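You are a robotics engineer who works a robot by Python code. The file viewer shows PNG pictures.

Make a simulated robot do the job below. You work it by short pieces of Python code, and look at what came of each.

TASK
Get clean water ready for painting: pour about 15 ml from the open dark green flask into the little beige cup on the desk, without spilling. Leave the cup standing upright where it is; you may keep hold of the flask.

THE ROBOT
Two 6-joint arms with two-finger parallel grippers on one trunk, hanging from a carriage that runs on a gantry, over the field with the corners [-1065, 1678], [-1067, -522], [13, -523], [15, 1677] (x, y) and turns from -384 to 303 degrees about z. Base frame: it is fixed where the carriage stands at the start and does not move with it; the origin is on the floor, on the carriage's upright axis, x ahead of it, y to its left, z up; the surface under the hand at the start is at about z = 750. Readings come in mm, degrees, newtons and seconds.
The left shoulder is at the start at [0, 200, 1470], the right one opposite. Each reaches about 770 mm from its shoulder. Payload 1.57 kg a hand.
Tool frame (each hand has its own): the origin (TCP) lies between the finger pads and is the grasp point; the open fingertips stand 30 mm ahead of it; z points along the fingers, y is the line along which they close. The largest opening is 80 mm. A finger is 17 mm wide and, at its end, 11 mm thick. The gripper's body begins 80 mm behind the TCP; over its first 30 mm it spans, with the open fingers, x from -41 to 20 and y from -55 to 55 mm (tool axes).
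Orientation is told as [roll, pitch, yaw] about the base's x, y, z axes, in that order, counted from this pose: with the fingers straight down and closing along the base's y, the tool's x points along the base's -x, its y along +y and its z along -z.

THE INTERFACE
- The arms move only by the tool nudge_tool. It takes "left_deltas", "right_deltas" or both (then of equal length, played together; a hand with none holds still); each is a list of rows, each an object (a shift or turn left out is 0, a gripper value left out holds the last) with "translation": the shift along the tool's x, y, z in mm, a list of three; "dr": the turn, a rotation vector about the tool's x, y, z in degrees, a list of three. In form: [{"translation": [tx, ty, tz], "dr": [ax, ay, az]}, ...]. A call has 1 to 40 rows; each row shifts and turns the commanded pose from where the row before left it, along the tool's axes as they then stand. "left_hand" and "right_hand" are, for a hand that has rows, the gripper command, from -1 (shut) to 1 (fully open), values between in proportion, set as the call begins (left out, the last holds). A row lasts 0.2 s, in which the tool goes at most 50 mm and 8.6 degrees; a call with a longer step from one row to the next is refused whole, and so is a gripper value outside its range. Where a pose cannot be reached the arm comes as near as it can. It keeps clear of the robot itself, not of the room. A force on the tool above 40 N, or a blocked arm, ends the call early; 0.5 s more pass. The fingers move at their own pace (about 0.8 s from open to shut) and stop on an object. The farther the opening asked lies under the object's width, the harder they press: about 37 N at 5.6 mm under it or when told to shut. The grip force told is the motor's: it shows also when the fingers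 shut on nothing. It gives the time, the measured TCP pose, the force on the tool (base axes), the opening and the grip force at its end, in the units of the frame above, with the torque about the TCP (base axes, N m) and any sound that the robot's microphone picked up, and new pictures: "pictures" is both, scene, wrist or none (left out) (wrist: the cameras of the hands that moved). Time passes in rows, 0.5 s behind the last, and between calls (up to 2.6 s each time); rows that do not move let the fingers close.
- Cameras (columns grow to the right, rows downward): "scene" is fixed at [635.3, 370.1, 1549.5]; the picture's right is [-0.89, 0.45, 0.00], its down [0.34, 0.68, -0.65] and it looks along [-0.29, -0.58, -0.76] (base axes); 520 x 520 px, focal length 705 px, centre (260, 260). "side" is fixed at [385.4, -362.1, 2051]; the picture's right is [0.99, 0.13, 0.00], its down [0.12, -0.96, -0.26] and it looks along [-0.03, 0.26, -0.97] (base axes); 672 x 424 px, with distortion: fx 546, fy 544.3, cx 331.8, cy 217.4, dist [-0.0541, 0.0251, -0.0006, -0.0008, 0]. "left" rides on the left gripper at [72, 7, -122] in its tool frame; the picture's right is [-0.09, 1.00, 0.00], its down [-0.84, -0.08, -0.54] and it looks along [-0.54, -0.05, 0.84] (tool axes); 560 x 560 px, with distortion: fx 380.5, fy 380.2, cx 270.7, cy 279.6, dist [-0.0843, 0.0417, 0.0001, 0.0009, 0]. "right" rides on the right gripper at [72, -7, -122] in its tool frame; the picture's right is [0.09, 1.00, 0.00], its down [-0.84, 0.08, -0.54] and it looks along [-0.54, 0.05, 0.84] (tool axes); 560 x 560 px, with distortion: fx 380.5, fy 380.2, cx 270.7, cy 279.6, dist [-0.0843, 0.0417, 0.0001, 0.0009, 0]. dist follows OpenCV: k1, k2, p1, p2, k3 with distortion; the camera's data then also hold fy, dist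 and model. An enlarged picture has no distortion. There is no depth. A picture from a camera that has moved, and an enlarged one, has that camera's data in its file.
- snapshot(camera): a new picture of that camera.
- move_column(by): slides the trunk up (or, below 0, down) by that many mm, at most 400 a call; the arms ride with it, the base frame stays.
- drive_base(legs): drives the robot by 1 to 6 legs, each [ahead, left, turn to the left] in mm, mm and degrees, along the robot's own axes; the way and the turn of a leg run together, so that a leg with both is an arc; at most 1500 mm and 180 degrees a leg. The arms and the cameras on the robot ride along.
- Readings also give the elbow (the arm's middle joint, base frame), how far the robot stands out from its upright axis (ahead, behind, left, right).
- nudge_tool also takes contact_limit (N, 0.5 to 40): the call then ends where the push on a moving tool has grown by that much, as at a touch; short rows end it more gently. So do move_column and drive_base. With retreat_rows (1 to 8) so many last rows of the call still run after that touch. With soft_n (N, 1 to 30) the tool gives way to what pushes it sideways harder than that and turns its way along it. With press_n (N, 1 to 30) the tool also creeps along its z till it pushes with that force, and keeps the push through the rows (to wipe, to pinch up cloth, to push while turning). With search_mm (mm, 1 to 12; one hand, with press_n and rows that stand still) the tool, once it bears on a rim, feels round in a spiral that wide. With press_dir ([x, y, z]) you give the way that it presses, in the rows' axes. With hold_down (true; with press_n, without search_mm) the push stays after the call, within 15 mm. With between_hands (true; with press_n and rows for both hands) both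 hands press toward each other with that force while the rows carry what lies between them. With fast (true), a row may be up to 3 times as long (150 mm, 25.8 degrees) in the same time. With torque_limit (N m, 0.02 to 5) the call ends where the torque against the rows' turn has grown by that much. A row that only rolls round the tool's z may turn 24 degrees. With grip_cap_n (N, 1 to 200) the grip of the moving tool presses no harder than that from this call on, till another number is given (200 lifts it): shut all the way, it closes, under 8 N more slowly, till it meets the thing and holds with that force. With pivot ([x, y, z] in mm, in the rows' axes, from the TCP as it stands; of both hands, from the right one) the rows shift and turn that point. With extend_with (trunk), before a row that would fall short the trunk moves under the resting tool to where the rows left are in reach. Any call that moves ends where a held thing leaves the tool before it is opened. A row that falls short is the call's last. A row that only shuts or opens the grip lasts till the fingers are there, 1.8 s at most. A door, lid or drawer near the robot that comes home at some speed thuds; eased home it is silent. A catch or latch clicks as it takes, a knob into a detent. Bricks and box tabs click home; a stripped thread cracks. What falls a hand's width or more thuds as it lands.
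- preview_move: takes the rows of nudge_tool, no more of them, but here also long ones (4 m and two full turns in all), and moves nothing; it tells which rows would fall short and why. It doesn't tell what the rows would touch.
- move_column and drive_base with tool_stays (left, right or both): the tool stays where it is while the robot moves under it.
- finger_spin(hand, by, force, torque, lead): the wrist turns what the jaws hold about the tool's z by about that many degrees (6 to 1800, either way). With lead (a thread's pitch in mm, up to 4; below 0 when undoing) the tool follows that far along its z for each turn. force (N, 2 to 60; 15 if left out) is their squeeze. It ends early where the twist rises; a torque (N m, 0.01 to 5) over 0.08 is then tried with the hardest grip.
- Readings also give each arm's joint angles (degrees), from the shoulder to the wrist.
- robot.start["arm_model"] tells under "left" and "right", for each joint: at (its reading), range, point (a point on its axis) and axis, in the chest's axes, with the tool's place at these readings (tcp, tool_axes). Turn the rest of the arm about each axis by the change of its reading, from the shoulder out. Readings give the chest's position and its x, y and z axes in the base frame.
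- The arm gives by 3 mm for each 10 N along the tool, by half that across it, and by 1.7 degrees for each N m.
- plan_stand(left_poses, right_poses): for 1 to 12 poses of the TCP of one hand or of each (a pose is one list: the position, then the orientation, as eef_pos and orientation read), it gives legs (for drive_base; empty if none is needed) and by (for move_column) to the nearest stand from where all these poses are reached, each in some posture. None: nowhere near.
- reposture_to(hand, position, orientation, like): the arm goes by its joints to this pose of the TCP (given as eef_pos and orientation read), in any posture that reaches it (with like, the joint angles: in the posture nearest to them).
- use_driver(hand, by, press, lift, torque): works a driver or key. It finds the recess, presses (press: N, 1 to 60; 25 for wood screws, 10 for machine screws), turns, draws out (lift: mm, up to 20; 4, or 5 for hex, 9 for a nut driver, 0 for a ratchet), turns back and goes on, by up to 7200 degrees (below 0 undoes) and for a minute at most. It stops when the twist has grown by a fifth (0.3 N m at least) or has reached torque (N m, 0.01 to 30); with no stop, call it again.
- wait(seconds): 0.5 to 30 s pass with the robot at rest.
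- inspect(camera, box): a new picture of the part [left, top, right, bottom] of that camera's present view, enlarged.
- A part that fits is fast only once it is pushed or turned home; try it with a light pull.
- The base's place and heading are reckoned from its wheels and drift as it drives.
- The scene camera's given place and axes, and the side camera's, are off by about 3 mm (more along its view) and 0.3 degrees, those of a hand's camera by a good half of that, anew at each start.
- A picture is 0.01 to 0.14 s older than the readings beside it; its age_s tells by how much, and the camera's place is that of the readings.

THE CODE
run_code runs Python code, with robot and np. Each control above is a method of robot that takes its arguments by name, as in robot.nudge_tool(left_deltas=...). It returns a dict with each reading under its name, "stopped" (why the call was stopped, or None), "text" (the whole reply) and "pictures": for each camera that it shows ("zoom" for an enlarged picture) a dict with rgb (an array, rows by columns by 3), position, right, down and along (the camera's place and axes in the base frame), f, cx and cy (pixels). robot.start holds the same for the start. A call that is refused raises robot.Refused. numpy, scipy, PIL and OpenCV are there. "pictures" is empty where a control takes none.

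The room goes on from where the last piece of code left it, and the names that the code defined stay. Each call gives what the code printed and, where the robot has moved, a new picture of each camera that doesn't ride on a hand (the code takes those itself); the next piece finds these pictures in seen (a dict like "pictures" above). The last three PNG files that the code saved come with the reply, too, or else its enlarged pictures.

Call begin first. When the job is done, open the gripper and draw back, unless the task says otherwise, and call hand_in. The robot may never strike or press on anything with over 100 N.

Request:
begin()

```text
The code runs in /workdir/runs/start0.
t: 0.0
left_eef_pos: [520.1, 200.5, 1094.2]
left_orientation: [0.0, -57.4, 0.0]
left_contact_force: [0.2, 0.5, 0.6]
left_torque: [0.0, 0.01, 0.02]
left_finger_gap: 80.1
left_gripper_force: 0.0
left_joint angles: [0.0, 11.9, 0.0, 94.6, 0.0, -49.2, 0.0]
left_elbow: [92.4, 198.4, 1180.8]
right_eef_pos: [519.2, -200.0, 1120.6]
right_orientation: [0.0, -57.7, 0.2]
right_contact_force: [-0.1, 0.6, 0.8]
right_torque: [0.01, 0.01, 0.0]
right_finger_gap: 80.0
right_gripper_force: 0.0
right_joint angles: [0.0, 12.9, 0.0, 99.7, 0.0, -55.0, 0.0]
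right_elbow: [97.4, -201.2, 1183.4]
trunk travel left (down, up): [-549.0, 87.0]
robot x, y, heading: [2.4, 0.6, -0.1]
stands out: [550.0, 94.0, 263.0, 263.0]
chest position: [0.2, -0.3, 1470.1]
chest axes: [[1.0, 0.0, 0.0], [0.0, 1.0, 0.0], [0.0, 0.0, 1.0]]
at 0 s; pictures: scene, side
```

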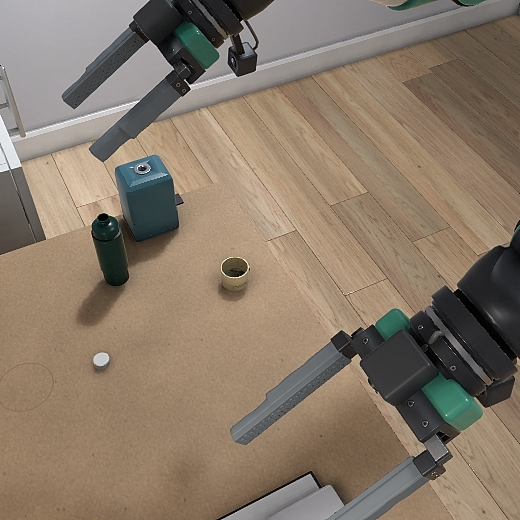

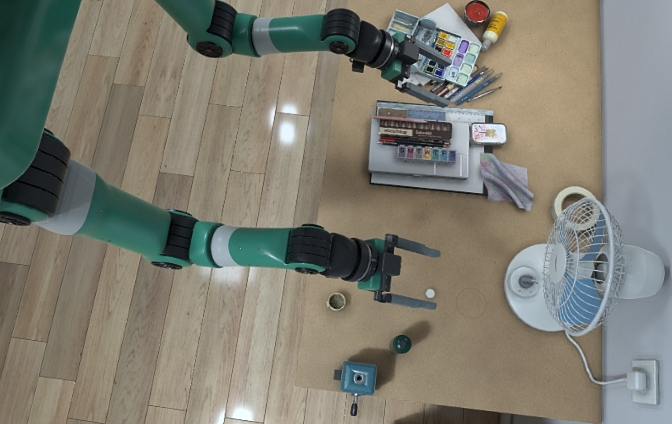

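```python
import numpy as np, json
from PIL import Image
s=robot.start
for k,v in s.items():
    if k not in('pictures','text'): print(k,v)
for c,p in s['pictures'].items():
    print(c,{k:v for k,v in p.items() if k!='rgb'})
a=robot.inspect(camera='scene',box=[70,130,270,330])
b=robot.inspect(camera='side',box=[310,280,450,420])
Image.fromarray(a['pictures']['zoom']['rgb']).save('a.png')
Image.fromarray(b['pictures']['zoom']['rgb']).save('b.png')
print({k:v for k,v in a['pictures']['zoom'].items() if k!='rgb'},a['pictures']['zoom']['rgb'].shape)
print({k:v for k,v in b['pictures']['zoom'].items() if k!='rgb'})
r=robot.snapshot(camera='right')
Image.fromarray(r['pictures']['right']['rgb']).save('c.png')
print({k:v for k,v in r['pictures']['right'].items() if k!='rgb'})
```

```text
stopped None
t 0.0
left_eef_pos [520.1, 200.5, 1094.2]
left_orientation [0.0, -57.4, 0.0]
left_contact_force [0.2, 0.5, 0.6]
left_torque [0.0, 0.01, 0.02]
left_finger_gap 80.1
left_gripper_force 0.0
left_joint angles [0.0, 11.9, 0.0, 94.6, 0.0, -49.2, 0.0]
left_elbow [92.4, 198.4, 1180.8]
right_eef_pos [519.2, -200.0, 1120.6]
right_orientation [0.0, -57.7, 0.2]
right_contact_force [-0.1, 0.6, 0.8]
right_torque [0.01, 0.01, 0.0]
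right_finger_gap 80.0
right_gripper_force 0.0
right_joint angles [0.0, 12.9, 0.0, 99.7, 0.0, -55.0, 0.0]
right_elbow [97.4, -201.2, 1183.4]
trunk travel left (down, up) [-549.0, 87.0]
robot x, y, heading [2.4, 0.6, -0.1]
stands out [550.0, 94.0, 263.0, 263.0]
chest position [0.2, -0.3, 1470.1]
chest axes [[1.0, 0.0, 0.0], [0.0, 1.0, 0.0], [0.0, 0.0, 1.0]]
arm_model {'left': {'at': [0.0, 11.91, 0.0, 94.6, 0.0, -49.21, 0.0], 'range': [[-107.0, 107.0], [-66.0, 124.0], [0.0, 0.0], [2.0, 147.0], [-164.0, 164.0], [-55.0, 115.0], [-172.0, 172.0]], 'point': [[0.0, 199.6, 95.2], [0.0, 199.6, 0.0], [18.8, 199.6, -88.9], [95.2, 199.6, -289.5], [176.9, 199.6, -300.1], [330.1, 199.6, -254.7], [389.0, 199.6, -292.5]], 'axis': [[0.0, 0.0, 1.0], [0.0, -1.0, 0.0], [0.0, 0.0, 0.0], [0.0, -1.0, 0.0], [-0.9587, 0.0, -0.2843], [0.0, -1.0, 0.0001], [-0.8416, 0.0, 0.5401]], 'slides': [False, False, False, False, False, False, False], 'tcp': [519.5, 199.6, -376.2], 'tool_axes': [[-0.5401, 0.0, -0.8416], [0.0, 1.0, 0.0], [0.8416, 0.0, -0.5401]]}, 'right': {'at': [0.0, 12.86, 0.0, 99.71, -0.01, -55.0, 0.01], 'range': [[-107.0, 107.0], [-66.0, 124.0], [0.0, 0.0], [2.0, 147.0], [-164.0, 164.0], [-55.0, 115.0], [-172.0, 172.0]], 'point': [[0.0, -199.6, 95.2], [0.0, -199.6, 0.0], [20.2, -199.6, -88.6], [100.0, -199.6, -287.8], [182.3, -199.6, -289.8], [329.9, -199.6, -228.5], [389.0, -199.6, -266.0]], 'axis': [[0.0, 0.0, -1.0], [0.0, -1.0, 0.0], [0.0, 0.0, 0.0], [0.0, -1.0, 0.0], [0.9234, 0.0, 0.3838], [-0.0001, -1.0, 0.0002], [0.844, -0.0002, -0.5363]], 'slides': [False, False, False, False, False, False, False], 'tcp': [519.8, -199.6, -349.1], 'tool_axes': [[-0.5363, 0.0, -0.844], [0.0002, 1.0, 0.0], [0.844, -0.0002, -0.5363]]}}
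scene {'position': array([ 635.3,  370.1, 1549.5]), 'right': array([-0.8919,  0.4522,  0.    ]), 'down': array([ 0.3434,  0.6774, -0.6505]), 'along': array([-0.2942, -0.5802, -0.7595]), 'f': 704.9, 'cx': 260.0, 'cy': 260.0, 'age_s': 0.014}
right {'position': array([ 378.9, -206.5, 1124.6]), 'right': array([-0.0491,  0.9957, -0.0792]), 'down': array([-0.0099,  0.0788,  0.9969]), 'along': array([0.9987, 0.0498, 0.0059]), 'f': 380.5, 'cx': 270.7, 'cy': 279.6, 'fy': 380.2, 'dist': array([-0.0843,  0.0417,  0.0001,  0.0009,  0.    ]), 'model': 'radial', 'age_s': 0.043}
left {'position': array([ 378.1,  207.4, 1099. ]), 'right': array([0.0503, 0.9958, 0.077 ]), 'down': array([-0.0033, -0.0769,  0.997 ]), 'along': array([ 9.988e-01, -5.030e-02, -6.000e-04]), 'f': 380.5, 'cx': 270.7, 'cy': 279.6, 'fy': 380.2, 'dist': array([-0.0843,  0.0417,  0.0001,  0.0009,  0.    ]), 'model': 'radial', 'age_s': 0.032}
side {'position': array([ 385.4, -362.1, 2051. ]), 'right': array([0.9921, 0.1255, 0.    ]), 'down': array([ 0.1211, -0.9578, -0.2606]), 'along': array([-0.0327,  0.2586, -0.9654]), 'f': 546.0, 'cx': 331.8, 'cy': 217.4, 'fy': 544.3, 'dist': array([-0.0541,  0.0251, -0.0006, -0.0008,  0.    ]), 'model': 'radial', 'age_s': 0.024}
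{'position': array([ 635.3,  370.1, 1549.5]), 'right': array([-0.8919,  0.4522,  0.    ]), 'down': array([ 0.3434,  0.6774, -0.6505]), 'along': array([-0.2942, -0.5802, -0.7595]), 'f': 1832.9, 'cx': 494.0, 'cy': 338.0, 'age_s': 0.014} (520, 520, 3)
{'position': array([ 385.4, -362.1, 2051. ]), 'right': array([0.9921, 0.1255, 0.    ]), 'down': array([ 0.1211, -0.9578, -0.2606]), 'along': array([-0.0327,  0.2586, -0.9654]), 'f': 1617.8, 'cx': 191.3, 'cy': -186.3, 'age_s': 0.024}
{'position': array([ 378.9, -206.5, 1124.6]), 'right': array([-0.0491,  0.9957, -0.0792]), 'down': array([-0.0099,  0.0788,  0.9969]), 'along': array([0.9987, 0.0498, 0.0059]), 'f': 380.5, 'cx': 270.7, 'cy': 279.6, 'fy': 380.2, 'dist': array([-0.0843,  0.0417,  0.0001,  0.0009,  0.    ]), 'model': 'radial', 'age_s': 0.043}
at 0 s; pictures: a.png, b.png, c.png
```

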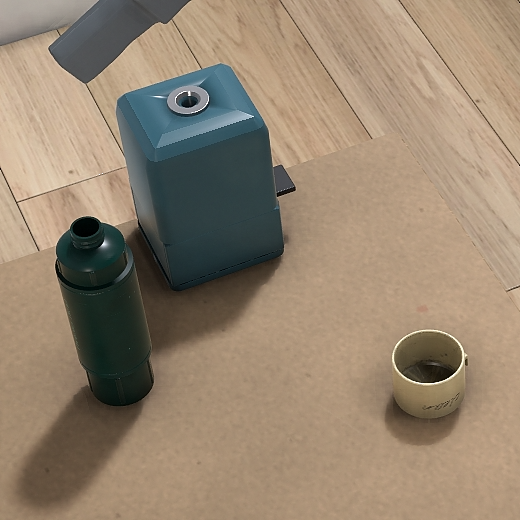

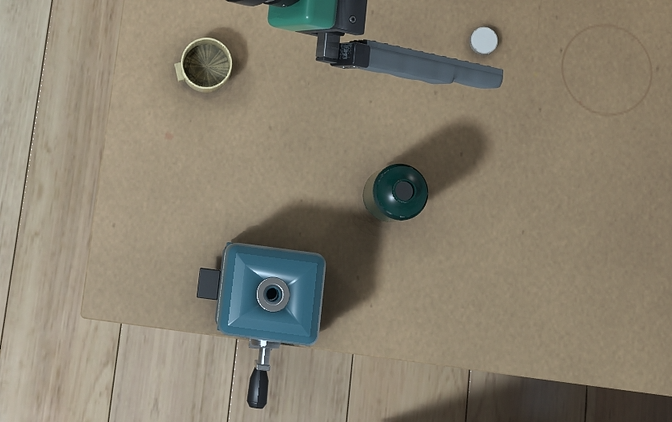

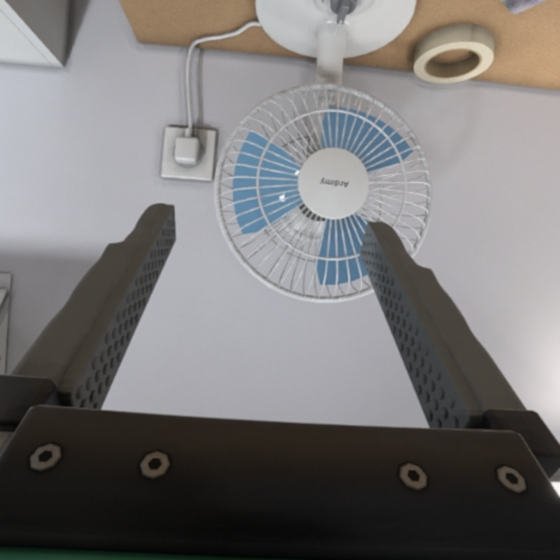

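```python
import cv2
def ray(p,u,v):
    if 'dist' in p:
        K=np.array([[p['f'],0,p['cx']],[0,p['fy'],p['cy']],[0,0,1.]])
        x,y=cv2.undistortPoints(np.array([[[u,v]]],float),K,np.array(p['dist']))[0,0]
    else:
        x,y=(u-p['cx'])/p['f'],(v-p['cy'])/p['f']
    d=np.array(p['along'])+x*np.array(p['right'])+y*np.array(p['down'])
    return np.array(p['position'],float),d/np.linalg.norm(d)
def onz(p,u,v,z):
    o,d=ray(p,u,v); return o+d*(z-o[2])/d[2]
def tri(obs):
    A=np.zeros((3,3));b=np.zeros(3);rs=[]
    for p,u,v in obs:
        o,d=ray(p,u,v);M=np.eye(3)-np.outer(d,d);A+=M;b+=M@o;rs.append((o,M))
    x=np.linalg.solve(A,b)
    return x,[round(float(np.linalg.norm(M@(x-o))),2) for o,M in rs]
def proj(p,X):
    X=np.atleast_2d(X)-np.array(p['position'])
    x=X@np.array(p['right']);y=X@np.array(p['down']);z=X@np.array(p['along'])
    x=x/z;y=y/z
    if 'dist' in p:
        k1,k2,p1,p2,k3=p['dist'];r2=x*x+y*y;g=1+k1*r2+k2*r2*r2+k3*r2**3
        xx=x*g+2*p1*x*y+p2*(r2+2*x*x);yy=y*g+p1*(r2+2*y*y)+2*p2*x*y
        return np.c_[p['f']*xx+p['cx'],p['fy']*yy+p['cy']]
    return np.c_[p['f']*x+p['cx'],p['f']*y+p['cy']]
def zoom(cam,box,name=None,scale=1):
    p=robot.inspect(camera=cam,box=[int(x) for x in box])['pictures']['zoom']
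    if name: save(p,name,scale)
    return p
def save(p,name,scale=1):
    im=Image.fromarray(p['rgb'])
    if scale!=1: im=im.resize((int(im.width*scale),int(im.height*scale)),Image.BICUBIC)
    im.save(name)
zf=zoom('scene',[65,203,155,293],'a.png',2)
zc=zoom('scene',[205,243,265,303],'b.png',2)
zs=zoom('side',[318,282,418,362],'c.png',1.5)
print(zf['rgb'].shape,zc['rgb'].shape,zs['rgb'].shape)
```

```text
(520, 520, 3) (520, 520, 3) (422, 672, 3)
at 0 s; pictures: a.png, b.png, c.png
```

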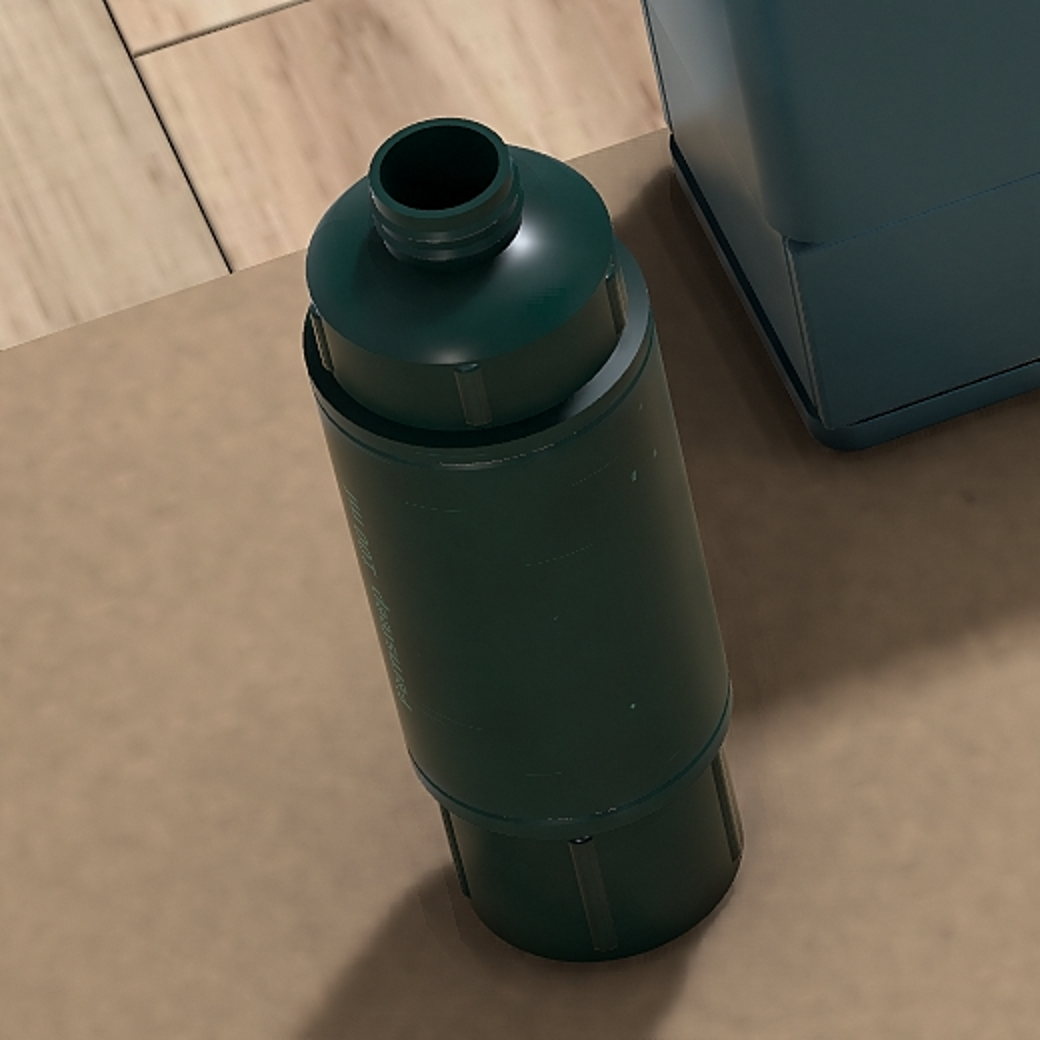

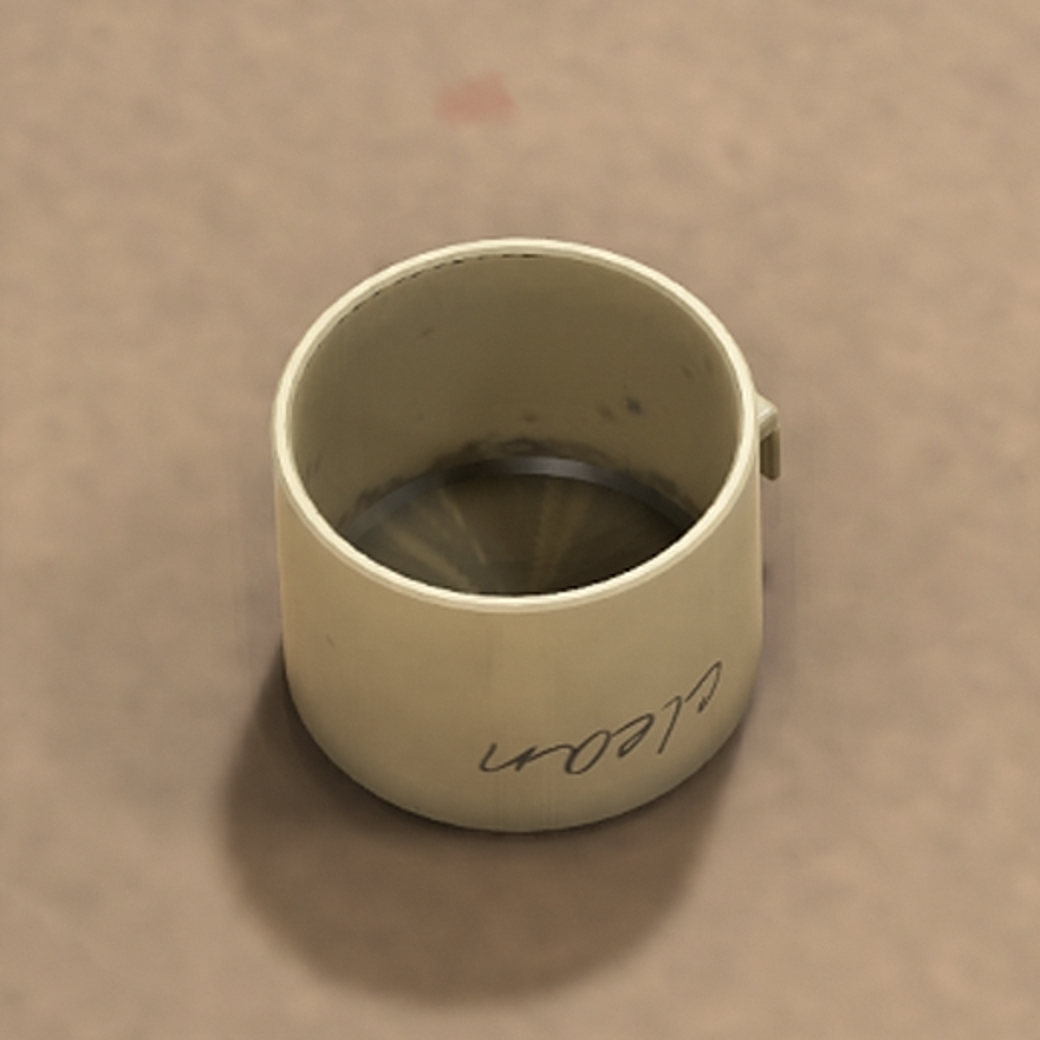

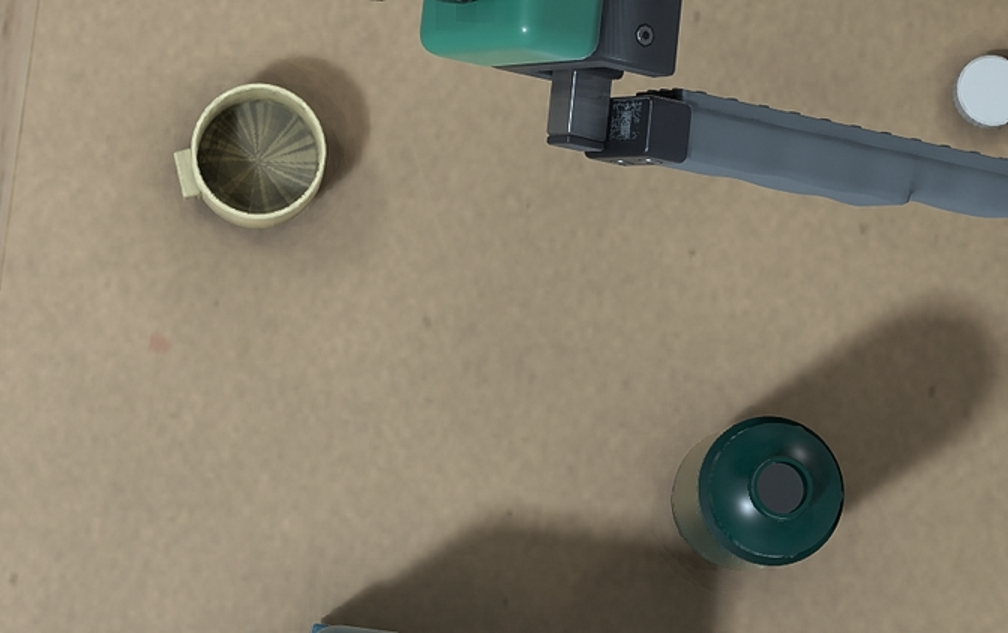

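```python
mouth,e=tri([(zf,441/2,168/2),(zs,780/1.5,488/1.5)]);print('mouth',mouth,e)
rim,e=tri([(zc,515/2,423/2),(zs,259/1.5,152/1.5)]);print('rim',rim,e)
def d(p,a,b,z,s): return np.linalg.norm(onz(p,a[0]/s,a[1]/s,z)-onz(p,b[0]/s,b[1]/s,z))
print('cup outer',d(zc,(272,423),(758,423),rim[2],2),'inner',d(zc,(291,423),(740,423),rim[2],2), d(zs,(191,152),(327,152),rim[2],1.5))
print('mouth outer',d(zf,(369,175),(512,160),mouth[2],2),'inner',d(zf,(380,175),(501,160),mouth[2],2))
# red spot on desk
spot,e=tri([(zc,476/2,101/2),(zs,159/1.5,343/1.5)]);print('spot',spot,e)
print('flask base front',onz(zf,600/2,962/2,spot[2]), 'cup base front',onz(zc,522/2,833/2,spot[2]))
# profile of flask silhouettes
def sil(p,u,v,c):
    o,dd=ray(p,u,v)
    t=np.dot(c[:2]-o[:2],dd[:2])/np.dot(dd[:2],dd[:2]);X=o+t*dd
    return round(np.linalg.norm(X[:2]-c[:2]),1),round(X[2],1)
for uv in [(306,265),(613,220),(304,345),(650,295),(412,770),(731,700),(440,810),(470,900),(744,840),(372,215),(523,200)]:
    print(uv,sil(zf,uv[0]/2,uv[1]/2,mouth))
A=a['pictures']['zoom'];B=b['pictures']['zoom']
print('sharp top',tri([(A,188,100),(B,272,294)]))
for uv in [(222,243),(325,252),(320,345),(215,335)]: print(onz(B,*uv,860))
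print('cap',tri([(s['pictures']['scene'],101,359),(B,484,39)]))
print('desk corner',onz(B,82,316,750),onz(B,117,5,750),onz(B,672,395,750))
```

```text
mouth [ 528.032311   -302.60468557  878.45823756] [1.28, 1.28]
rim [ 378.01574067 -220.43738011  782.2686809 ] [1.7, 1.7]
cup outer 39.81937729778118 inner 36.787860919143405 40.16172965667289
mouth outer 16.185660014452175 inner 13.702005768348336
spot [ 355.34523583 -277.28002707  753.18330891] [1.57, 1.57]
flask base front [ 533.30730836 -287.04192403  753.18330891] cup base front [ 385.15791748 -202.0767337   753.18330891]
(306, 265) (np.float64(16.1), np.float64(868.1))
(613, 220) (np.float64(18.9), np.float64(864.5))
(304, 345) (np.float64(18.6), np.float64(855.5))
(650, 295) (np.float64(21.2), np.float64(851.1))
(412, 770) (np.float64(19.3), np.float64(778.8))
(731, 700) (np.float64(20.3), np.float64(777.9))
(440, 810) (np.float64(17.3), np.float64(770.2))
(470, 900) (np.float64(16.5), np.float64(752.1))
(744, 840) (np.float64(18.2), np.float64(751.1))
(372, 215) (np.float64(7.5), np.float64(873.3))
(523, 200) (np.float64(9.4), np.float64(870.4))
sharp top (array([ 444.1138308 , -383.88217472,  865.50696377]), [1.3, 1.3])
[ 406.42317115 -354.2493823   860.        ]
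[ 479.78196469 -351.20030536  860.        ]
[ 482.85088193 -414.19008353  860.        ]
[ 409.07031918 -416.79526504  860.        ]
cap (array([ 594.78185584, -171.90493765,  764.35269953]), [0.85, 0.85])
desk corner [ 308.14958783 -420.86362561  750.        ] [ 301.89274947 -179.81750387  750.        ] [ 760.81872163 -421.38856882  750.        ]
at 0 s; pictures: none, as the robot has not moved
```

```python
from scipy.spatial.transform import Rotation as Rot, Slerp
from scipy.optimize import least_squares
np.set_printoptions(precision=2,suppress=True,linewidth=160)
R0=np.diag([-1.,1,-1])
def o2R(o): return Rot.from_euler('xyz',o,degrees=True).as_matrix()@R0
def R2o(R): return Rot.from_matrix(R@R0).as_euler('xyz',degrees=True)
AM=s['arm_model']
def fk(h,q,pts=False):
    m=AM[h];R=np.eye(3);t=np.zeros(3);P=[]
    for i in range(7):
        ax=np.array(m['axis'][i]);p=np.array(m['point'][i])
        P.append(R@p+t)
        if np.linalg.norm(ax)<.5: continue
        Ri=Rot.from_rotvec(ax/np.linalg.norm(ax)*np.radians(q[i]-m['at'][i])).as_matrix()
        t=R@(p-Ri@p)+t;R=R@Ri
    T=np.array(m['tool_axes']).T
    U,_,Vt=np.linalg.svd(T);T=U@Vt
    if pts: return R@np.array(m['tcp'])+t,R@T,P
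    return R@np.array(m['tcp'])+t,R@T
idx=[0,1,3,4,5,6]
def ik(h,p,R,chest=(0,0,1470),head=0,q0=None):
    Rh=Rot.from_euler('z',head,degrees=True).as_matrix()
    pl=Rh.T@(np.array(p)-np.array(chest));Rl=Rh.T@R
    rg=np.array(AM[h]['range'])[idx]
    def f(x):
        q=np.zeros(7);q[idx]=x;a,b=fk(h,q)
        return np.r_[a-pl,200*Rot.from_matrix(b@Rl.T).as_rotvec()]
    x0=np.clip(np.array(q0)[idx],rg[:,0]+.01,rg[:,1]-.01)
    r=least_squares(f,x0,bounds=(rg[:,0],rg[:,1]),max_nfev=60)
    q=np.zeros(7);q[idx]=r.x
    return q,np.linalg.norm(r.fun)
def iks(h,p,R,chest=(0,0,1470),head=0):
    out=[]
    for j5,j6,j7 in [(0,30,0),(30,30,150),(-30,30,-150),(120,30,-100),(-120,30,100),(120,30,100),(-120,30,-100)]:
        q,e=ik(h,p,R,chest,head,[0,10,0,60,j5,j6,j7])
        if e<1 and not any(np.abs(q-o).max()<3 for o in out): out.append(q)
    return out
def graspR(az,beta,camup):
    az,b=np.radians(az),np.radians(beta)
    z=np.array([np.cos(az)*np.cos(b),np.sin(az)*np.cos(b),-np.sin(b)])
    y=np.array([-np.sin(az),np.cos(az),0])*(-1 if camup else 1)
    return np.c_[np.cross(y,z),y,z]
print(fk('right',s['right_joint angles']),o2R(s['right_orientation']))
for cy in (0,150):
  for cz in (1300,1200):
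    for az,beta,cu in [(-30,15,1),(-45,15,1),(-30,30,0)]:
        print(cy,cz,az,beta,cu,iks('right',[528,-303,820],graspR(az,beta,cu),(0,cy,cz)))
```

```text
(array([ 520.03, -199.57, -348.81]), array([[-0.54,  0.  ,  0.84],
       [-0.  ,  1.  , -0.  ],
       [-0.84, -0.  , -0.54]])) [[-0.53 -0.    0.85]
 [-0.    1.    0.  ]
 [-0.85  0.   -0.53]]
0 1300 -30 15 1 [array([  -0.89,   30.48,    0.  ,   19.15, -124.41,  -36.95,  -40.6 ]), array([ -0.89,  30.61,   0.  ,  18.85,  55.4 ,  37.04, 139.64])]
0 1300 -45 15 1 []
0 1300 -30 30 0 [array([   0.96,   21.78,    0.  ,   51.74,  122.19,   29.79, -110.44]), array([  0.96,  21.77,   0.  ,  51.78, -57.77, -29.8 ,  69.52])]
0 1200 -30 15 1 [array([  -0.89,   13.89,    0.  ,   75.54,  -63.19,  -33.75, -112.48]), array([ -0.89,  13.9 ,   0.  ,  75.51, 116.78,  33.74,  67.54])]
0 1200 -45 15 1 [array([ -7.65,  22.47,   0.  ,  62.3 , -75.09, -52.61, -94.94]), array([ -7.65,  22.49,   0.  ,  62.26, 104.89,  52.61,  85.09])]
0 1200 -30 30 0 [array([  0.96,  17.33,   0.  ,  83.57, -33.54, -49.53,  38.79]), array([   0.96,   17.35,    0.  ,   83.54,  146.45,   49.53, -141.19])]
150 1300 -30 15 1 []
150 1300 -45 15 1 []
150 1300 -30 30 0 [array([ 23.47,  33.66,   0.  ,  30.09, -55.45,  -6.86,  58.53]), array([  23.47,   33.67,    0.  ,   30.06,  124.4 ,    6.86, -121.32])]
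150 1200 -30 15 1 [array([  23.07,   20.46,    0.  ,   65.54,  -31.32,  -12.95, -147.52]), array([ 23.07,  20.47,   0.  ,  65.53, 148.64,  12.95,  32.52])]
150 1200 -45 15 1 [array([  14.92,   24.94,    0.  ,   58.2 ,  -72.01,  -30.6 , -102.14]), array([ 14.92,  24.96,   0.  ,  58.17, 107.96,  30.6 ,  77.9 ])]
150 1200 -30 30 0 [array([ 23.47,  24.12,   0.  ,  72.82,  -9.31, -37.46,  10.69])]
at 0 s; pictures: none, as the robot has not moved
```

```python
def Rz(a): return Rot.from_euler('z',a,degrees=True).as_matrix()
def Ry(a): return Rot.from_euler('y',a,degrees=True).as_matrix()
def Rx(a): return Rot.from_euler('x',a,degrees=True).as_matrix()
BETA=15
Rg=graspR(0,BETA,1)
def pourR(psi,th,sig): return Rz(psi)@Ry(th)@Rz(-90+sig)@Rg
ft=Rg.T@np.array([0,0,1.])
for cz in (1230,1270):
    ch=(0,0,cz)
    print('cz',cz)
    q=[0,20,0,60,110,35,80]
    for nm,p,R in [('look',[500,-285,950],graspR(-30,35,1)),('pre',[450,-258,860],graspR(-30,15,1)),('grasp',[528,-303,820],graspR(-30,15,1)),('lift',[528,-303,900],graspR(-30,15,1))]:
        q,e=ik('right',p,R,ch,0,q);print(nm,q,round(e,1))
    q00=q
    for psi,sig in [(45,30),(60,30),(60,45),(80,35)]:
        q=q00
        print(psi,sig)
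        for th,mz in [(0,930),(30,890),(55,845),(75,812),(100,800)]:
            R=pourR(psi,th,sig);p=np.array([378,-220,mz])-58*R@ft
            q,e=ik('right',p,R,ch,0,q);print('   ',th,p,q,round(e,1))
```

```text
cz 1230
look [ -1.14  20.32   0.   108.53 154.46  79.27  24.2 ] 0.0
pre [-10.87  -0.77   0.    96.8  117.87  45.64  65.52] 0.0
grasp [ -0.89  15.39   0.    65.88 104.71  30.84  81.81] 0.0
lift [ -0.89  13.45   0.    88.26 130.38  40.61  50.56] 0.0
45 30
    0 [ 378. -220.  872.] [-12.04 -18.71   0.   116.27 130.1   35.04  51.73] 0.0
    30 [ 357.49 -240.51  839.77] [-14.52 -16.23   0.   117.86 135.85  55.56  21.14] 0.0
    55 [ 344.4  -253.6   811.73] [-18.88 -10.97   0.   110.94 130.17  70.97   6.05] 0.0
    75 [ 338.39 -259.61  796.99] [-22.42  -5.09   0.   101.15 123.95  81.48  -4.25] 0.0
    100 [ 337.61 -260.39  810.07] [-26.02   3.39   0.    89.2  115.41  93.88 -20.11] 0.0
60 30
    0 [ 378. -220.  872.] [ -1.34 -21.     0.   116.61 164.    20.39  15.34] 16.9
    30 [ 363.5  -245.11  839.77] [  0.68 -19.37   0.   119.87 164.    39.54 -12.03] 4.0
    55 [ 354.24 -261.15  811.73] [ -6.18 -16.19   0.   115.31 145.84  51.81 -16.37] 0.0
    75 [ 349.99 -268.52  796.99] [-13.84 -11.97   0.   107.68 131.02  62.55 -18.92] 0.0
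    100 [ 349.44 -269.47  810.07] [-21.88  -5.29   0.    98.93 117.2   77.18 -29.5 ] 0.0
60 45
    0 [ 378. -220.  872.] [ -3.52 -21.76   0.   114.24 164.    14.89  12.7 ] 61.0
    30 [ 363.5  -245.11  839.77] [ -3.1  -18.25   0.   121.62 164.    46.72 -15.03] 48.4
    55 [ 354.24 -261.15  811.73] [  0.11 -12.37   0.   120.07 164.    64.21 -37.24] 14.1
    75 [ 349.99 -268.52  796.99] [ -5.63  -7.9    0.   114.48 151.51  73.51 -42.15] 0.0
    100 [ 349.44 -269.47  810.07] [-17.15   0.15   0.   103.74 130.96  88.03 -46.21] 0.0
80 35
    0 [ 378. -220.  872.] [ 28.78 -12.71   0.   110.26  66.83 -55.   109.27] 11.5
    30 [ 372.96 -248.56  839.77] [ 25.81 -13.06   0.   115.45  41.03 -55.   103.85] 8.3
    55 [ 369.75 -266.79  811.73] [ 17.42 -13.31   0.   116.15  15.27 -51.83 104.04] 0.0
    75 [ 368.27 -275.17  796.99] [  6.09 -13.68   0.   112.89 -12.56 -47.48 113.27] 0.0
    100 [ 368.08 -276.25  810.07] [ -8.68 -11.75   0.   108.76 -45.55 -55.   123.68] 0.6
cz 1270
look [ -1.14  16.98   0.   103.11 153.46  71.39  28.17] 0.0
pre [-10.87   0.17   0.    86.   108.34  41.75  78.67] 0.0
grasp [ -0.89  19.78   0.    48.48  82.34  30.02 107.63] 0.0
lift [ -0.89  13.63   0.    78.34 120.07  34.96  63.56] 0.0
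45 30
    0 [ 378. -220.  872.] [-12.04 -18.01   0.   106.05 117.57  29.7   66.52] 0.0
    30 [ 357.49 -240.51  839.77] [-14.52 -16.06   0.   108.06 130.4   48.96  30.03] 0.0
    55 [ 344.4  -253.6   811.73] [-18.88 -10.58   0.   100.91 127.11  64.95  14.17] 0.0
    75 [ 338.39 -259.61  796.99] [-22.42  -4.18   0.    90.47 122.32  76.13   4.08] 0.0
    100 [ 337.61 -260.39  810.07] [-26.02   4.88   0.    77.53 115.68  89.48 -10.92] 0.0
60 30
    0 [ 378. -220.  872.] [  0.37 -20.05   0.   106.47 164.    11.05  15.61] 13.6
    30 [ 363.5  -245.11  839.77] [  2.2  -19.09   0.   110.25 164.    30.12 -11.27] 0.9
    55 [ 354.24 -261.15  811.73] [ -6.18 -15.69   0.   105.23 140.66  44.12  -8.65] 0.0
    75 [ 349.99 -268.52  796.99] [-13.84 -11.02   0.    97.11 126.59  56.5  -10.21] 0.0
    100 [ 349.44 -269.47  810.07] [-21.89  -4.04   0.    87.84 114.83  72.85 -20.34] 0.0
60 45
    0 [ 378. -220.  872.] [ 24.51 -15.64   0.   104.25  68.62 -41.29 105.48] 0.0
    30 [ 363.5  -245.11  839.77] [ 18.21 -15.67   0.   113.19  25.34 -46.97 123.65] 0.0
    55 [ 354.24 -261.15  811.73] [  5.61 -12.99   0.   111.96  -8.33 -54.72 136.6 ] 0.0
    75 [ 349.99 -268.52  796.99] [ -2.92 -11.37   0.   103.9  -29.79 -55.   142.65] 19.5
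    100 [ 349.44 -269.47  810.07] [ -7.71  -9.95   0.    96.82 -49.   -55.   140.38] 59.3
80 35
    0 [ 378. -220.  872.] [ 30.31 -11.19   0.   100.16  72.56 -55.    99.01] 5.4
    30 [ 372.96 -248.56  839.77] [ 27.48 -11.89   0.   106.54  46.01 -52.65  95.8 ] 0.0
    55 [ 369.75 -266.79  811.73] [ 17.42 -13.3    0.   106.47  17.83 -42.57 100.29] 0.0
    75 [ 368.27 -275.17  796.99] [  6.09 -13.2    0.   102.79 -15.03 -38.15 116.64] 0.0
    100 [ 368.08 -276.25  810.07] [ -8.82 -10.9    0.    98.42 -51.19 -48.94 132.81] 0.0
at 0 s; pictures: none, as the robot has not moved
```

```python
ST={'r':s}
def upd(r):
    ST['r']=r;return r
def pose(h,r=None):
    r=r or ST['r'];return np.array(r[h+'_eef_pos'],float),o2R(r[h+'_orientation'])
def rows_from(poses):
    out=[]
    for (p0,Ra),(p1,Rb) in zip(poses[:-1],poses[1:]):
        out.append({'translation':[float(x) for x in Ra.T@(p1-p0)],'dr':[float(x) for x in Rot.from_matrix(Ra.T@Rb).as_rotvec(degrees=True)]})
    return out
def line(p0,Ra,p1,Rb,mm=20,deg=4,smooth=True):
    rv=Rot.from_matrix(Ra.T@Rb).as_rotvec()
    n=max(1,int(np.ceil(max(np.linalg.norm(p1-p0)/mm,np.degrees(np.linalg.norm(rv))/deg)*(1.5 if smooth else 1))))
    n=min(n,40)
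    ts=np.linspace(0,1,n+1)
    if smooth: ts=3*ts**2-2*ts**3
    return [(p0+(p1-p0)*t,Ra@Rot.from_rotvec(rv*t).as_matrix()) for t in ts]
def show(r,h='right'):
    print('t',r['t'],'stop',r['stopped'],r[h+'_eef_pos'],r[h+'_orientation'],'F',r[h+'_contact_force'],'T',r[h+'_torque'],'gap',r[h+'_finger_gap'],r[h+'_gripper_force'],'q',r[h+'_joint angles'])
def goto(h,p,R,mm=20,deg=4,**kw):
    p0,Ra=pose(h)
    rows=rows_from(line(p0,Ra,np.array(p,float),R,mm,deg))
    r=upd(robot.nudge_tool(**{h+'_deltas':rows},**kw));show(r,h);return r
r=goto('left',[470,230,1270],o2R([0,-88,0]),mm=30,deg=6)
print(r['text'])
r=upd(robot.reposture_to(hand='right',position=[500,-285,1170],orientation=[float(x) for x in R2o(graspR(-30,35,1))],like=[-1,17,0,104,153,72,28]))
print(r['text'])
```

```text
t 2.5 stop None [467.7, 228.6, 1270.2] [-4.0, -88.1, 4.0] F [-0.5, 0.4, -0.4] T [-0.01, 0.05, 0.0] gap 80.1 0.1 q [7.2, 0.2, 0.0, 125.7, 11.8, -38.4, -9.4]
t: 2.5
left_eef_pos: [467.7, 228.6, 1270.2]
left_orientation: [-4.0, -88.1, 4.0]
left_contact_force: [-0.5, 0.4, -0.4]
left_torque: [-0.01, 0.05, 0.0]
left_finger_gap: 80.1
left_gripper_force: 0.1
left_joint angles: [7.2, 0.2, 0.0, 125.7, 11.8, -38.4, -9.4]
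left_elbow: [33.8, 203.1, 1165.7]
right_eef_pos: [519.2, -200.0, 1120.6]
right_orientation: [0.0, -57.7, 0.2]
right_contact_force: [0.1, -1.0, 0.6]
right_torque: [-0.01, 0.0, 0.02]
right_finger_gap: 80.0
right_gripper_force: 0.1
right_joint angles: [0.0, 12.9, 0.0, 99.7, 0.0, -55.0, 0.0]
right_elbow: [97.4, -201.2, 1183.4]
left joints allow a turn about the tool's z of: [160.0, -180.0]
trunk travel left (down, up): [-549.0, 87.0]
robot x, y, heading: [2.4, 0.6, -0.1]
stands out: [550.0, 94.0, 285.0, 263.0]
chest position: [0.2, -0.3, 1470.1]
chest axes: [[1.0, 0.0, 0.0], [0.0, 1.0, 0.0], [0.0, 0.0, 1.0]]
t: 6.1
left_eef_pos: [467.6, 228.4, 1269.7]
left_orientation: [-3.9, -88.0, 3.8]
left_contact_force: [0.1, -0.1, 0.0]
left_torque: [-0.02, 0.0, 0.02]
left_finger_gap: 80.1
left_gripper_force: 0.0
left_joint angles: [7.2, 0.1, 0.0, 125.6, 11.8, -38.3, -9.4]
left_elbow: [33.8, 203.1, 1165.7]
right_eef_pos: [499.6, -285.1, 1169.3]
right_orientation: [-0.4, 55.1, 149.7]
right_contact_force: [0.0, -0.2, 0.8]
right_torque: [0.04, 0.0, 0.02]
right_finger_gap: 80.0
right_gripper_force: 0.1
right_joint angles: [-1.1, 18.4, 0.0, 106.2, 154.1, 75.2, 26.2]
right_elbow: [126.5, -197.2, 1193.7]
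trunk travel left (down, up): [-549.0, 87.0]
robot x, y, heading: [2.4, 0.6, -0.1]
stands out: [551.0, 94.0, 285.0, 343.0]
chest position: [0.2, -0.3, 1470.1]
chest axes: [[1.0, 0.0, 0.0], [0.0, 1.0, 0.0], [0.0, 0.0, 1.0]]
at 6 s; pictures: scene, side
```

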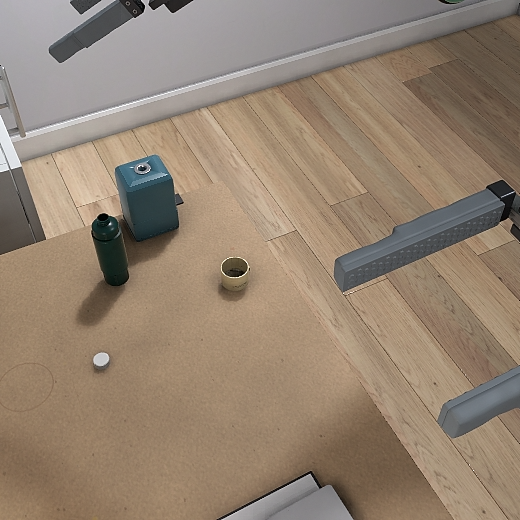

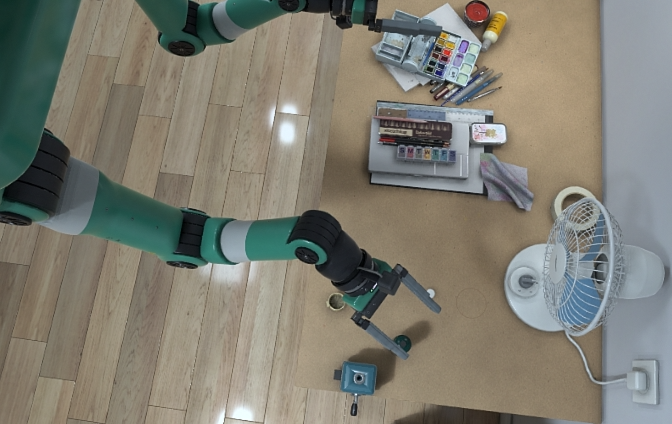

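```python
r=upd(robot.move_column(by=-210));show(r);show(r,'left');print(r['chest position'])
def snap(c,name=None,scale=1):
    p=robot.snapshot(camera=c)['pictures'][c]
    if name: save(p,name,scale)
    return p
w1=snap('right','a.png',1.5)
print(proj(w1,[mouth,rim]))
def zoomat(cam,p,X,half,name=None,scale=1):
    u,v=proj(p,X)[0];H,W=p['rgb'].shape[:2]
    u=np.clip(u,half,W-half);v=np.clip(v,half,H-half)
    return zoom(cam,[round(u-half),round(v-half),round(u-half)+2*half,round(v-half)+2*half],name,scale)
w1m=zoomat('right',w1,mouth-[0,0,25],70,'b.png',1.5)
```

```text
t 9.2 stop None [500.0, -284.2, 961.2] [-0.3, 55.1, 149.8] F [0.1, -0.7, 0.2] T [0.01, 0.01, 0.01] gap 80.0 0.1 q [-1.1, 18.4, 0.0, 106.2, 154.2, 75.3, 26.1]
t 9.2 stop None [467.0, 229.3, 1059.9] [-3.7, -88.0, 3.6] F [0.0, -1.0, 0.9] T [-0.03, 0.0, 0.02] gap 80.1 0.0 q [7.1, 0.1, 0.0, 125.7, 11.7, -38.3, -9.4]
[0.0, 0.2, 1260.3]
[[270.19 273.04]
 [252.66 555.45]]
at 9 s; pictures: scene, side, a.png, b.png
```

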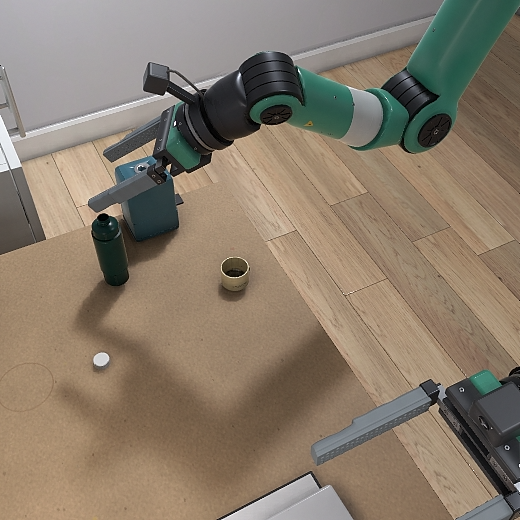

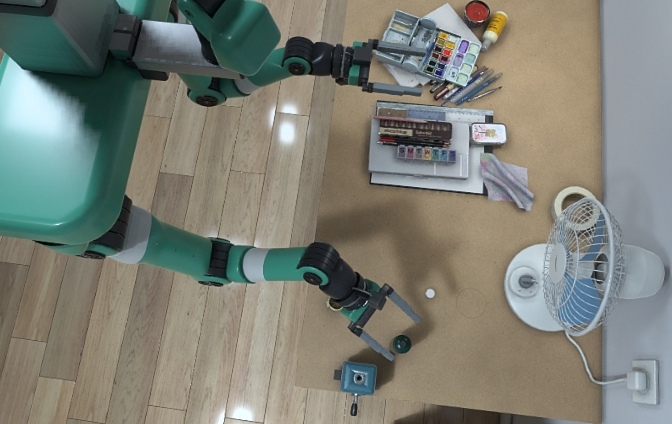

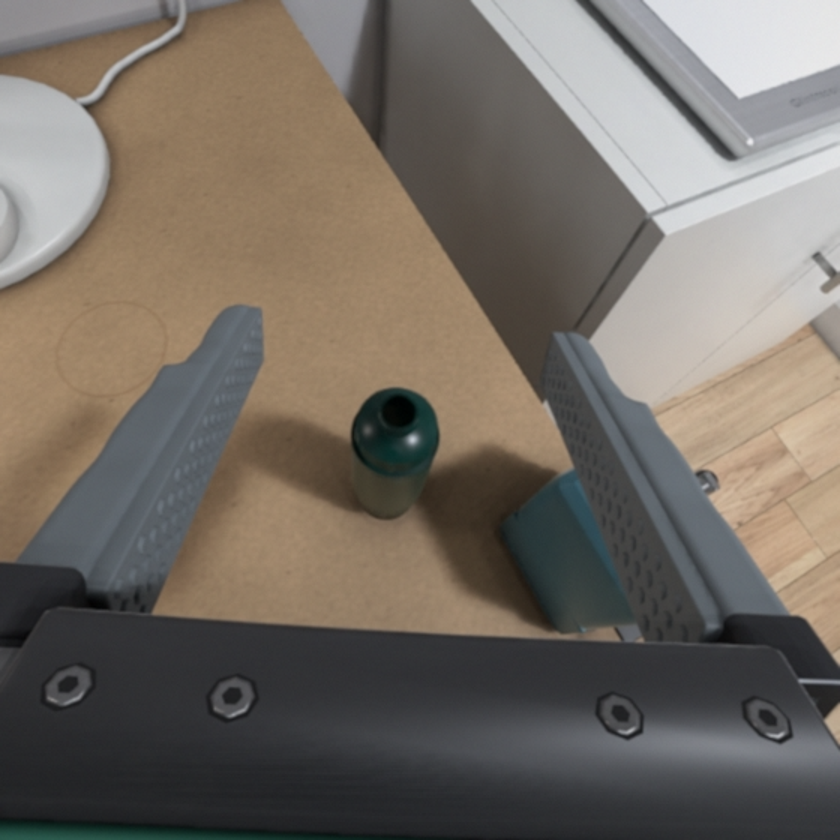

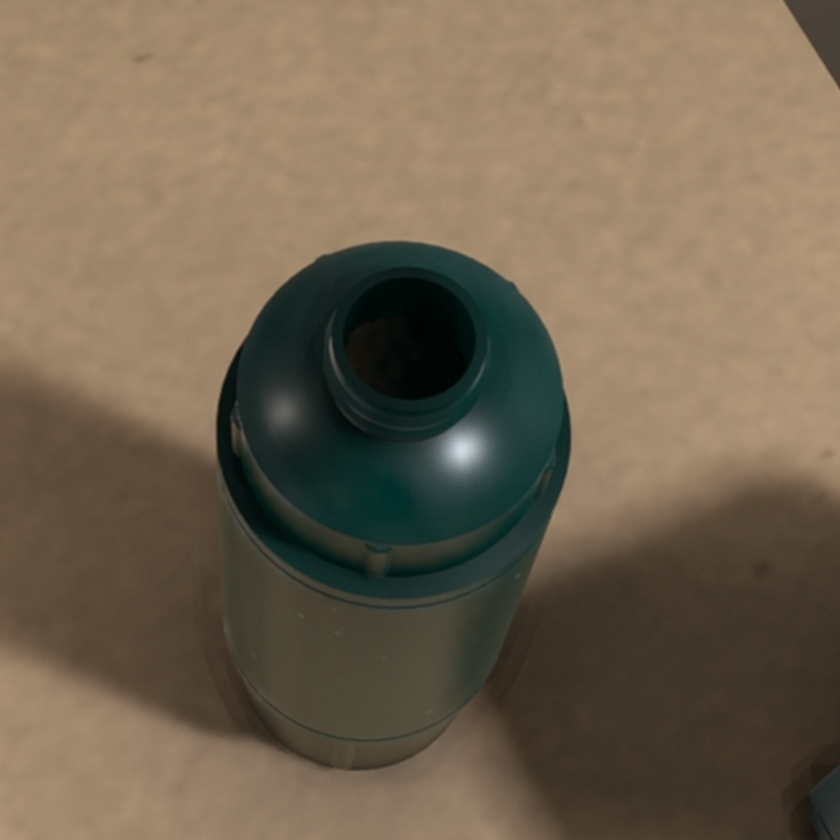

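```python
print(w1m['position'])
dirn=np.array([np.cos(np.radians(-30)),np.sin(np.radians(-30)),0])
r=goto('right',np.array([500,-285,950])+35*dirn,graspR(-30,35,1))
w2=snap('right');w2m=zoomat('right',w2,mouth,45,'a.png',1.5);print(w2m['position'])
r=goto('right',np.array([500,-285,950])+55*dirn,graspR(-30,35,1))
w3=snap('right');w3m=zoomat('right',w3,mouth,45,'b.png',1.5);print(w3m['position'])
def gam(p,name,g=0.5,scale=1.5):
    Image.fromarray((255*(p['rgb']/255.)**g).astype(np.uint8)).resize((int(p['rgb'].shape[1]*scale),int(p['rgb'].shape[0]*scale)),Image.BICUBIC).save(name)
gam(w2m,'a.png');gam(w3m,'b.png');gam(w1m,'c.png')
```

```text
[ 453.9 -248.5 1089.1]
t 10.3 stop None [529.8, -303.9, 948.5] [0.7, 55.1, 150.5] F [0.4, 0.3, -0.8] T [-0.01, 0.03, 0.02] gap 80.0 0.0 q [1.7, 23.0, 0.0, 95.5, 155.2, 69.0, 26.3]
[ 483.9 -268.6 1077.2]
t 11.1 stop None [546.0, -310.5, 950.4] [-0.1, 54.8, 149.8] F [-0.1, 0.3, -1.0] T [-0.04, -0.03, -0.02] gap 80.0 0.1 q [2.8, 26.1, 0.0, 90.9, 156.1, 67.2, 26.3]
[ 499.8 -277.  1079.4]
at 11 s; pictures: scene, side, a.png, b.png, c.png
```

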